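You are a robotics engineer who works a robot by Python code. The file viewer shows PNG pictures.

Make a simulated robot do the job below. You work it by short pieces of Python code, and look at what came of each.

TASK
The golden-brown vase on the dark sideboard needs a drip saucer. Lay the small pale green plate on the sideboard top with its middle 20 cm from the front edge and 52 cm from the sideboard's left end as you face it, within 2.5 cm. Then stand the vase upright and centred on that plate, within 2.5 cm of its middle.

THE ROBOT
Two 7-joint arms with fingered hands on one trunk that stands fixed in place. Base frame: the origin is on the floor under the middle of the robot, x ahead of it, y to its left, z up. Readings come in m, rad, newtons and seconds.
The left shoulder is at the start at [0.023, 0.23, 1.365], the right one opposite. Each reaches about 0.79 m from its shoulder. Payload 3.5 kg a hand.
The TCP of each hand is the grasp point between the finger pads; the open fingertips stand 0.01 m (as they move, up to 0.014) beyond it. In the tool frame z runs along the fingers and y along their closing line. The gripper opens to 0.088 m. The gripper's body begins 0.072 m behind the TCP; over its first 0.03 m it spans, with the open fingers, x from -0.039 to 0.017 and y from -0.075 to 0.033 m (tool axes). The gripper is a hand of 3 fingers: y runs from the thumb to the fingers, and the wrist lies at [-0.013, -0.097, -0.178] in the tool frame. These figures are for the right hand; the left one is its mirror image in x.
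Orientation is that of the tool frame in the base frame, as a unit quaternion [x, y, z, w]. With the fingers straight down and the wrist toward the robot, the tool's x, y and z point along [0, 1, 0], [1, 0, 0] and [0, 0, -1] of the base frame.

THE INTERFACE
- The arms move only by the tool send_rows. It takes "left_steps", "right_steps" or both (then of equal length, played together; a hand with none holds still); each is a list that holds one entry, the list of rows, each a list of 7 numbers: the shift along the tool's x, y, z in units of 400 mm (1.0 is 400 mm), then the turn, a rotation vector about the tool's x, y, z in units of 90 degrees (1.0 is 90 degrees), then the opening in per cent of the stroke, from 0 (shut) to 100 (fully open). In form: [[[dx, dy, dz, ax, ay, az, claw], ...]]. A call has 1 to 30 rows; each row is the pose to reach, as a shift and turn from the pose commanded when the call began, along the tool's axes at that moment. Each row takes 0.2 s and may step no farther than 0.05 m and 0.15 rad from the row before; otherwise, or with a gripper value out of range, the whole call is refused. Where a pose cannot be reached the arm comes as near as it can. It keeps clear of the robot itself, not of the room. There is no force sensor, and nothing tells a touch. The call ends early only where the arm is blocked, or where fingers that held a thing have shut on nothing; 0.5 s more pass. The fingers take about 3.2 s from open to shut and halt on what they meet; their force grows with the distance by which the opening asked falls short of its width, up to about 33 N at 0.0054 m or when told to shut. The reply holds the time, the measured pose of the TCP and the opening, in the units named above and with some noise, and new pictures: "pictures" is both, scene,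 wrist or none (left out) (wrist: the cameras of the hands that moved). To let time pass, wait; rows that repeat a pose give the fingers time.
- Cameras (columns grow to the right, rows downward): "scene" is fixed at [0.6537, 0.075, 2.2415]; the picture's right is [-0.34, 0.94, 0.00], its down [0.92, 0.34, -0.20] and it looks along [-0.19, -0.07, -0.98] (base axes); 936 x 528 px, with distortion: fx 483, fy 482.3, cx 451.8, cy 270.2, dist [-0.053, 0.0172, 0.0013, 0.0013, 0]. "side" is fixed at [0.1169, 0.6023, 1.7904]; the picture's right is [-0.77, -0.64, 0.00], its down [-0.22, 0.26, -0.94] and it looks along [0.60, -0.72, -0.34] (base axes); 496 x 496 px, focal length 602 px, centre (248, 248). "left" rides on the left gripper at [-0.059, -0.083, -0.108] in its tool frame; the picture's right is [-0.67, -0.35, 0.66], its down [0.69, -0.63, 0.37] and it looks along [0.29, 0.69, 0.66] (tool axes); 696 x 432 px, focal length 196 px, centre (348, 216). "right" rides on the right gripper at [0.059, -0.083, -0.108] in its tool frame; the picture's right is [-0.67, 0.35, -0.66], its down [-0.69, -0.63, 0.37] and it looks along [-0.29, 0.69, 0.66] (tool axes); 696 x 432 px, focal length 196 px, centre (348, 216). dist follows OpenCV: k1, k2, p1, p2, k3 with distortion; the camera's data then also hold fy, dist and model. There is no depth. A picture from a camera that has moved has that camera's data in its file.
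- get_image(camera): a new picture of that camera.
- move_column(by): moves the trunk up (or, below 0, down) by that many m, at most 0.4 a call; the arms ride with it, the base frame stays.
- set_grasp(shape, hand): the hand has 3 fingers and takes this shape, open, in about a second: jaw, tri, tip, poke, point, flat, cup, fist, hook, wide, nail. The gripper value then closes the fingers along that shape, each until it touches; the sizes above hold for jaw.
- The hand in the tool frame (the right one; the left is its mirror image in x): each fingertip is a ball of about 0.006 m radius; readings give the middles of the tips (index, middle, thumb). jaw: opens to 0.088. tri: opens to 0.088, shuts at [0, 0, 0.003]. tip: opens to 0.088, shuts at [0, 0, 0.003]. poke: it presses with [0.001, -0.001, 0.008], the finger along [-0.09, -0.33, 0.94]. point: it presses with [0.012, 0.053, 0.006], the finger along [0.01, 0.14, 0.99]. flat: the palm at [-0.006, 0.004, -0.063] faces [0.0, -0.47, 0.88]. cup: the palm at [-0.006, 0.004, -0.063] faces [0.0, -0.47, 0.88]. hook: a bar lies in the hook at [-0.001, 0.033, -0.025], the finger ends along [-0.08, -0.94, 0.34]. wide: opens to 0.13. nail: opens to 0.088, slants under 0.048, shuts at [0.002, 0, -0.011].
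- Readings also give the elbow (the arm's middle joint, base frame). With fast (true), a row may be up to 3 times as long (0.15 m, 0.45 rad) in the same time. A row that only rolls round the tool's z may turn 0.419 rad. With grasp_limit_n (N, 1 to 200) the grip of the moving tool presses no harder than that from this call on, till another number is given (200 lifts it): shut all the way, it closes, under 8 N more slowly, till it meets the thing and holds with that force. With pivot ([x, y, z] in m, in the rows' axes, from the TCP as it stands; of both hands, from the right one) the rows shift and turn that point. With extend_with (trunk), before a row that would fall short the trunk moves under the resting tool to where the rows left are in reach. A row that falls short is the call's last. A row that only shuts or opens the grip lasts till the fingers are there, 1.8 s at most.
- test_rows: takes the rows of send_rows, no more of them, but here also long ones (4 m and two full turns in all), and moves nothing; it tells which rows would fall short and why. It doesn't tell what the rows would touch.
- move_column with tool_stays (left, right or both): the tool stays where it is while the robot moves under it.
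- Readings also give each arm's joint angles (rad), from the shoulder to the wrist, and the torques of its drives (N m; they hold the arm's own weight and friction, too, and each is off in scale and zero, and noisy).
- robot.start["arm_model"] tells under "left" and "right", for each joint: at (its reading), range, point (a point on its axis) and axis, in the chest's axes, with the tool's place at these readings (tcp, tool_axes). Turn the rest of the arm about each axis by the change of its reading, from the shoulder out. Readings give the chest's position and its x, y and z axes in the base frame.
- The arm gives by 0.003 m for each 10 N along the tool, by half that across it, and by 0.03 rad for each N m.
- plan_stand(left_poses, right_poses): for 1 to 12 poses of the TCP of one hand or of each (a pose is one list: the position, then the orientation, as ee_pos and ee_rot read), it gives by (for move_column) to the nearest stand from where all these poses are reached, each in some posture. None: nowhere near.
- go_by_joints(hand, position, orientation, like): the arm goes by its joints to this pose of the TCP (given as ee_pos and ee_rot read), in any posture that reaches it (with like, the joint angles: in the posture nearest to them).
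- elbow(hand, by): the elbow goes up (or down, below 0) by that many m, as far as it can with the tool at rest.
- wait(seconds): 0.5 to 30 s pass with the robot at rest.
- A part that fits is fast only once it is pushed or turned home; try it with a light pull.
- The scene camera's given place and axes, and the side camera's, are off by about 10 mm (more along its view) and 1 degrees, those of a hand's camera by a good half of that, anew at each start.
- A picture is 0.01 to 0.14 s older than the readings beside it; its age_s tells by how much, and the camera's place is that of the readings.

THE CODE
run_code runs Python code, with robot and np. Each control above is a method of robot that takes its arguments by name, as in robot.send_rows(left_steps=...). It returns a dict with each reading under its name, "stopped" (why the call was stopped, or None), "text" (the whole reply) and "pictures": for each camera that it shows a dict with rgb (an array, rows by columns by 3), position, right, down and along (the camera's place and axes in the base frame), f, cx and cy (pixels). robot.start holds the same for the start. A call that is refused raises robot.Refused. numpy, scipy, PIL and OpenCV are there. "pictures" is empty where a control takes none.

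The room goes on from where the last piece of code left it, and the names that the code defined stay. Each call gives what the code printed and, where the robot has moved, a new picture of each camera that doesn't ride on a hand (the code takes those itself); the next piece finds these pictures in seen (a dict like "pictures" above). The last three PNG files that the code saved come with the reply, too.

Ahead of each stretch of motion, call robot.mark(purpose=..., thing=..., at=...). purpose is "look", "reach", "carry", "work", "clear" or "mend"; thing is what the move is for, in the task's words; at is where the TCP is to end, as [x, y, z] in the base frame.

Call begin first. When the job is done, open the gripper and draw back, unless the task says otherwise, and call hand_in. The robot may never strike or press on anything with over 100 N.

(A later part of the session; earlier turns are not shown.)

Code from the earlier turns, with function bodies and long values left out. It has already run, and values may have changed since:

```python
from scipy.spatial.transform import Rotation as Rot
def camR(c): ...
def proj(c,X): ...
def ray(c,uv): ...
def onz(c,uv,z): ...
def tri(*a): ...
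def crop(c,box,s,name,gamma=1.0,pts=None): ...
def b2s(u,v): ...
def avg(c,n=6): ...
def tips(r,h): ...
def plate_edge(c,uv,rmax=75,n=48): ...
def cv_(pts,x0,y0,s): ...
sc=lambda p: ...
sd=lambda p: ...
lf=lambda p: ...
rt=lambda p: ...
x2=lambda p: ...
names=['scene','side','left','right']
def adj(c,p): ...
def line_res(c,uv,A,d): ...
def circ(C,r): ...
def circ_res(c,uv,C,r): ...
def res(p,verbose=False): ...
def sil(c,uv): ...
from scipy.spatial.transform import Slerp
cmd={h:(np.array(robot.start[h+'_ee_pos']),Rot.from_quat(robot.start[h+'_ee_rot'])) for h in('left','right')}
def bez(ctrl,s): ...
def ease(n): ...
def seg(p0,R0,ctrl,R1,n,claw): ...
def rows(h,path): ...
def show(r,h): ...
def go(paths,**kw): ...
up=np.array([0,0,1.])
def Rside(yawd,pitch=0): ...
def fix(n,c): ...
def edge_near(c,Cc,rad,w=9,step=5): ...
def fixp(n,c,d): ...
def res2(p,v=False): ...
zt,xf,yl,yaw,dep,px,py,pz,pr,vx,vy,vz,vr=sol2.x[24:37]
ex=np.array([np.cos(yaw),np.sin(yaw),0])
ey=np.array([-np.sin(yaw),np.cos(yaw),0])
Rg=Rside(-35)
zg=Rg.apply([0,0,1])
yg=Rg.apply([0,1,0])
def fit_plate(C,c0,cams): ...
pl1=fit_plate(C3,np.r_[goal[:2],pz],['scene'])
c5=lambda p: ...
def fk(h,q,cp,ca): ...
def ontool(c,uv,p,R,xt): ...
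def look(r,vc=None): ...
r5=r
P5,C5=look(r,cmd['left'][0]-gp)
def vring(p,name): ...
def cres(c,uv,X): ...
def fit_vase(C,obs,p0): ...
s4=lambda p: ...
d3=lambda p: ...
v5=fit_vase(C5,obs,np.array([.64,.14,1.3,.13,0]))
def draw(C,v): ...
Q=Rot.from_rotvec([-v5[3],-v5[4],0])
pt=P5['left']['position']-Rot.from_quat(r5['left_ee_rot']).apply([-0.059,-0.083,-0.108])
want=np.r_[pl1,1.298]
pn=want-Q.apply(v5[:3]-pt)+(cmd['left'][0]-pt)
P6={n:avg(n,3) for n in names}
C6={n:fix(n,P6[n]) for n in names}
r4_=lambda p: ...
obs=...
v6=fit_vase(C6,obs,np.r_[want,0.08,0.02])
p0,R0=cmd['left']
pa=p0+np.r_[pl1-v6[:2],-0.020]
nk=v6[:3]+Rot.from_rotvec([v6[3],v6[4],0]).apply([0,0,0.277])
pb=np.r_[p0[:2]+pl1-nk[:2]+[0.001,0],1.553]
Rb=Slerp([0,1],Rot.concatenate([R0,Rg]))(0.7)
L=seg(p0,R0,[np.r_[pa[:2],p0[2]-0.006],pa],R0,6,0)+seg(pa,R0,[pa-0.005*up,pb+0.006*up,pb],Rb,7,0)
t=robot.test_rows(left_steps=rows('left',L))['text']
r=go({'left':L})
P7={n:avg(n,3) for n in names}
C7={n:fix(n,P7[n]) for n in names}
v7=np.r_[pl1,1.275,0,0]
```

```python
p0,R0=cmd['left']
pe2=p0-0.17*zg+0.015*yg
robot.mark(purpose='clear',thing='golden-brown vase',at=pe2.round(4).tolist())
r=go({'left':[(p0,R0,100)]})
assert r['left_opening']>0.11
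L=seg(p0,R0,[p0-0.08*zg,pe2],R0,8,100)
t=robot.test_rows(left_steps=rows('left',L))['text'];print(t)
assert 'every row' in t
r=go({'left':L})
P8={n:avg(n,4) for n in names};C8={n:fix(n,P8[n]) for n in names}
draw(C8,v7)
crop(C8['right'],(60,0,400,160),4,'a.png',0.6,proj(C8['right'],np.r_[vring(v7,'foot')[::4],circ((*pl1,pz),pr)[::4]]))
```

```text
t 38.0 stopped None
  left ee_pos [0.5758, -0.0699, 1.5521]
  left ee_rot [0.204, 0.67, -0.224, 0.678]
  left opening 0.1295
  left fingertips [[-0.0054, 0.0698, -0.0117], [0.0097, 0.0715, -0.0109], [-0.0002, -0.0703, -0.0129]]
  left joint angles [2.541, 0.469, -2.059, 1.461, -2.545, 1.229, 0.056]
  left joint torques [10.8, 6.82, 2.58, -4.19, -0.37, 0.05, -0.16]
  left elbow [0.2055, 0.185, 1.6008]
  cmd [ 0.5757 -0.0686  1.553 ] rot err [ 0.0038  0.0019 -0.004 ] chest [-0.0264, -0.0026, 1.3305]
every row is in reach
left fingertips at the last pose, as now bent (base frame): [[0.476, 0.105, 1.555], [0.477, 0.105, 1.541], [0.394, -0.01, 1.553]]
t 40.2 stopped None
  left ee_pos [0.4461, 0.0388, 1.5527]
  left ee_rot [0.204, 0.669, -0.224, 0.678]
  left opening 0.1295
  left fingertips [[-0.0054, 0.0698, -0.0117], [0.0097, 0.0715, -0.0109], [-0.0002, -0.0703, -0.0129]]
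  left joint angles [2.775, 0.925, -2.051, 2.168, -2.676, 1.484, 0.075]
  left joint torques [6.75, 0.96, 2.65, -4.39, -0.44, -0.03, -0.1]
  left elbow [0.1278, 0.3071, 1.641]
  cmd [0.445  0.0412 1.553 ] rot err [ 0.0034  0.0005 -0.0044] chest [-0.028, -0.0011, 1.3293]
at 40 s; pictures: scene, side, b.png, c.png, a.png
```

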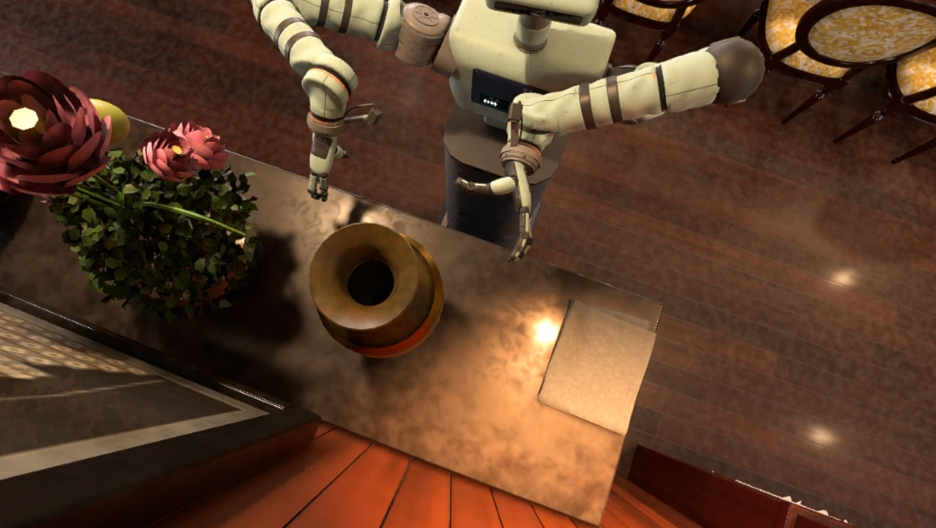

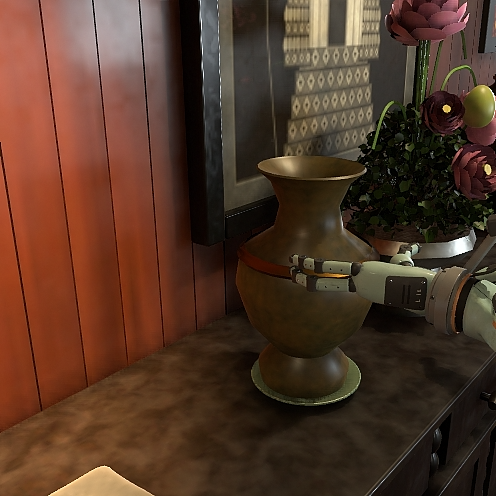

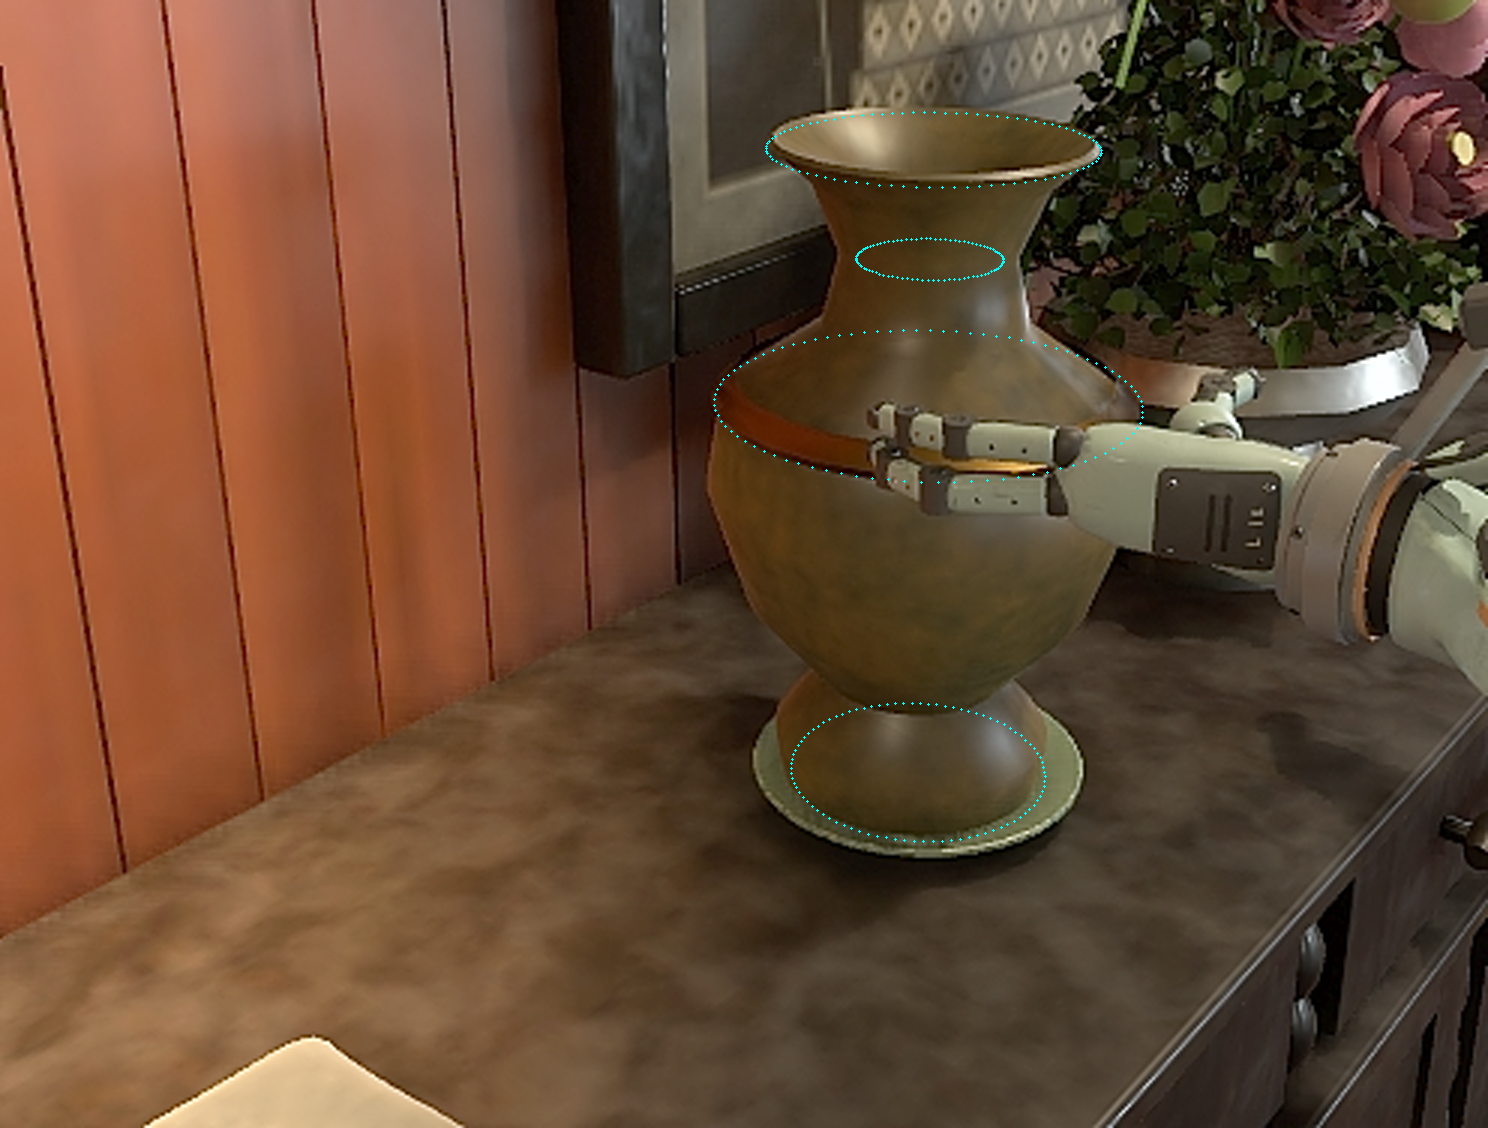

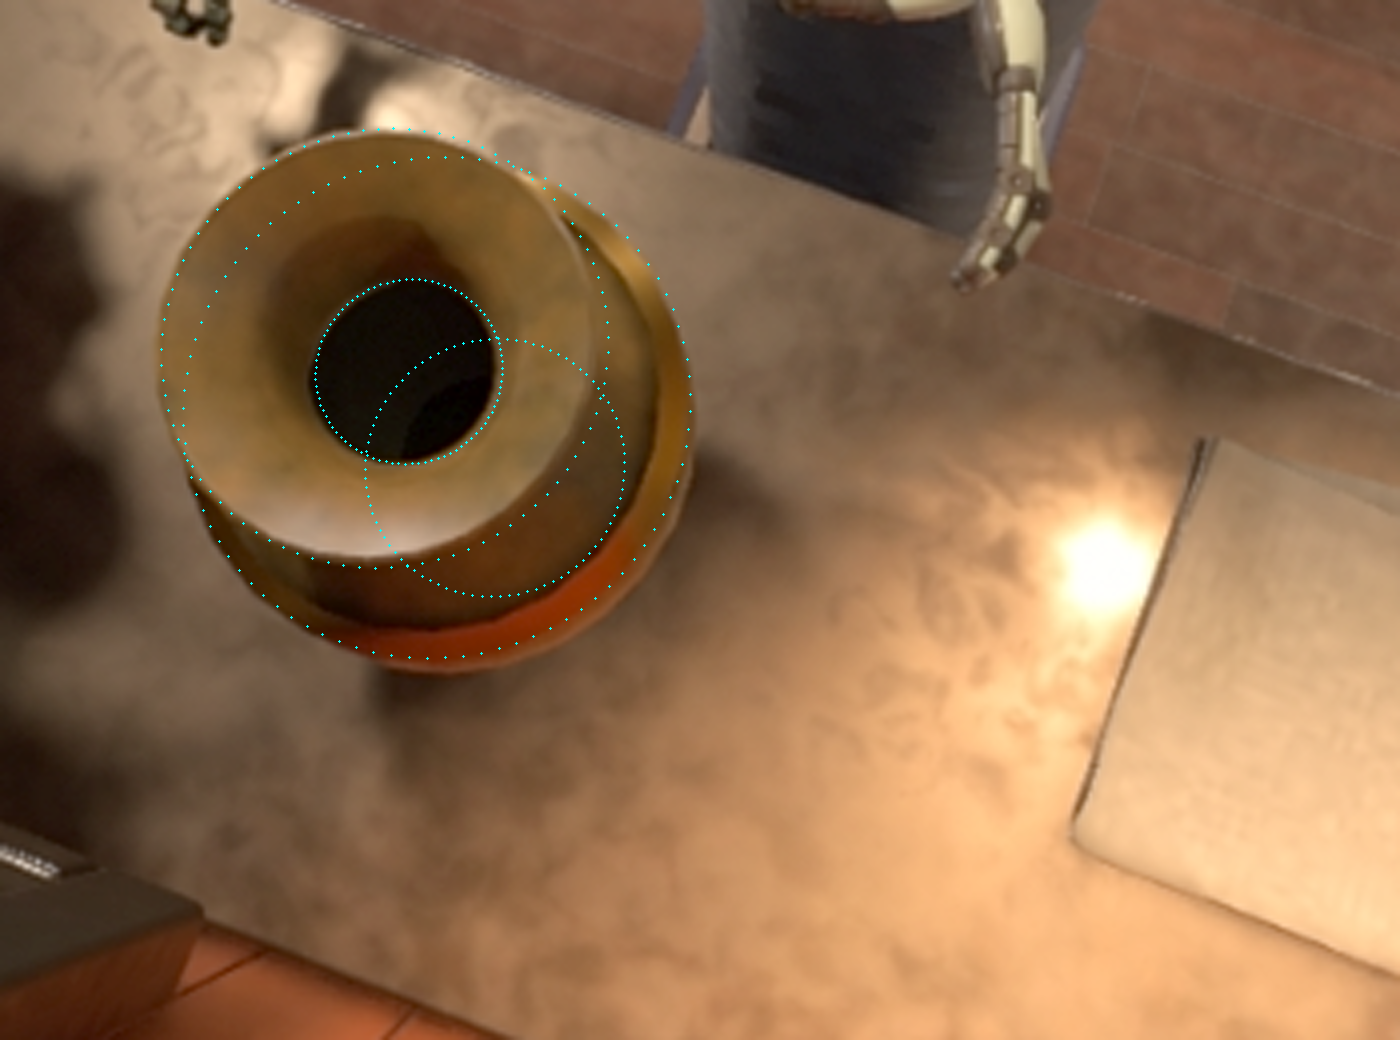

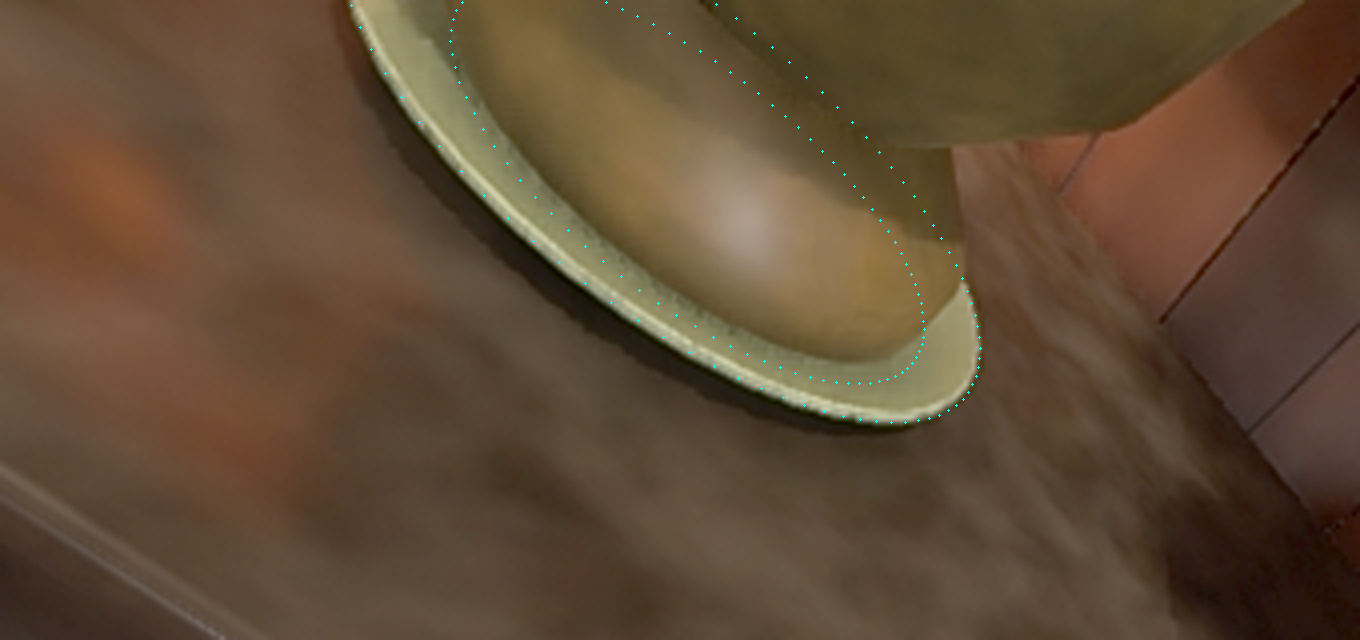

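```python
plf=fit_plate(C8,np.r_[pl1,pz],['side','right'])
d=np.r_[plf,zt]-[xf,yl,zt];print('plate from front',d@ex,'from left end',-d@ey)
obs=[('scene','rim',s4([(155,350),(385,128),(597,335),(365,558)])),
('side','rim',d3([(770,144),(1100,150),(935,107),(935,184)])),
('side','foot',d3([(915,833)])),('side','foot2',d3([(777,722),(1048,738)])),
('right','foot',r4_([(478,102),(600,235),(720,318),(850,360)]))]
v8=fit_vase(C8,obs,v7);print('vase off centre',np.linalg.norm(v8[:2]-plf))
```

```text
plate from front 0.19731196393718145 from left end 0.520978956355511
base [ 0.5855 -0.0729  1.2789] tilt deg [ 1.05 -0.34] rms 1.07
vase off centre 0.0045156824168421485
at 40 s; pictures: none, as the robot has not moved
```

Request:
hand_in()

```text
Handed in.
```

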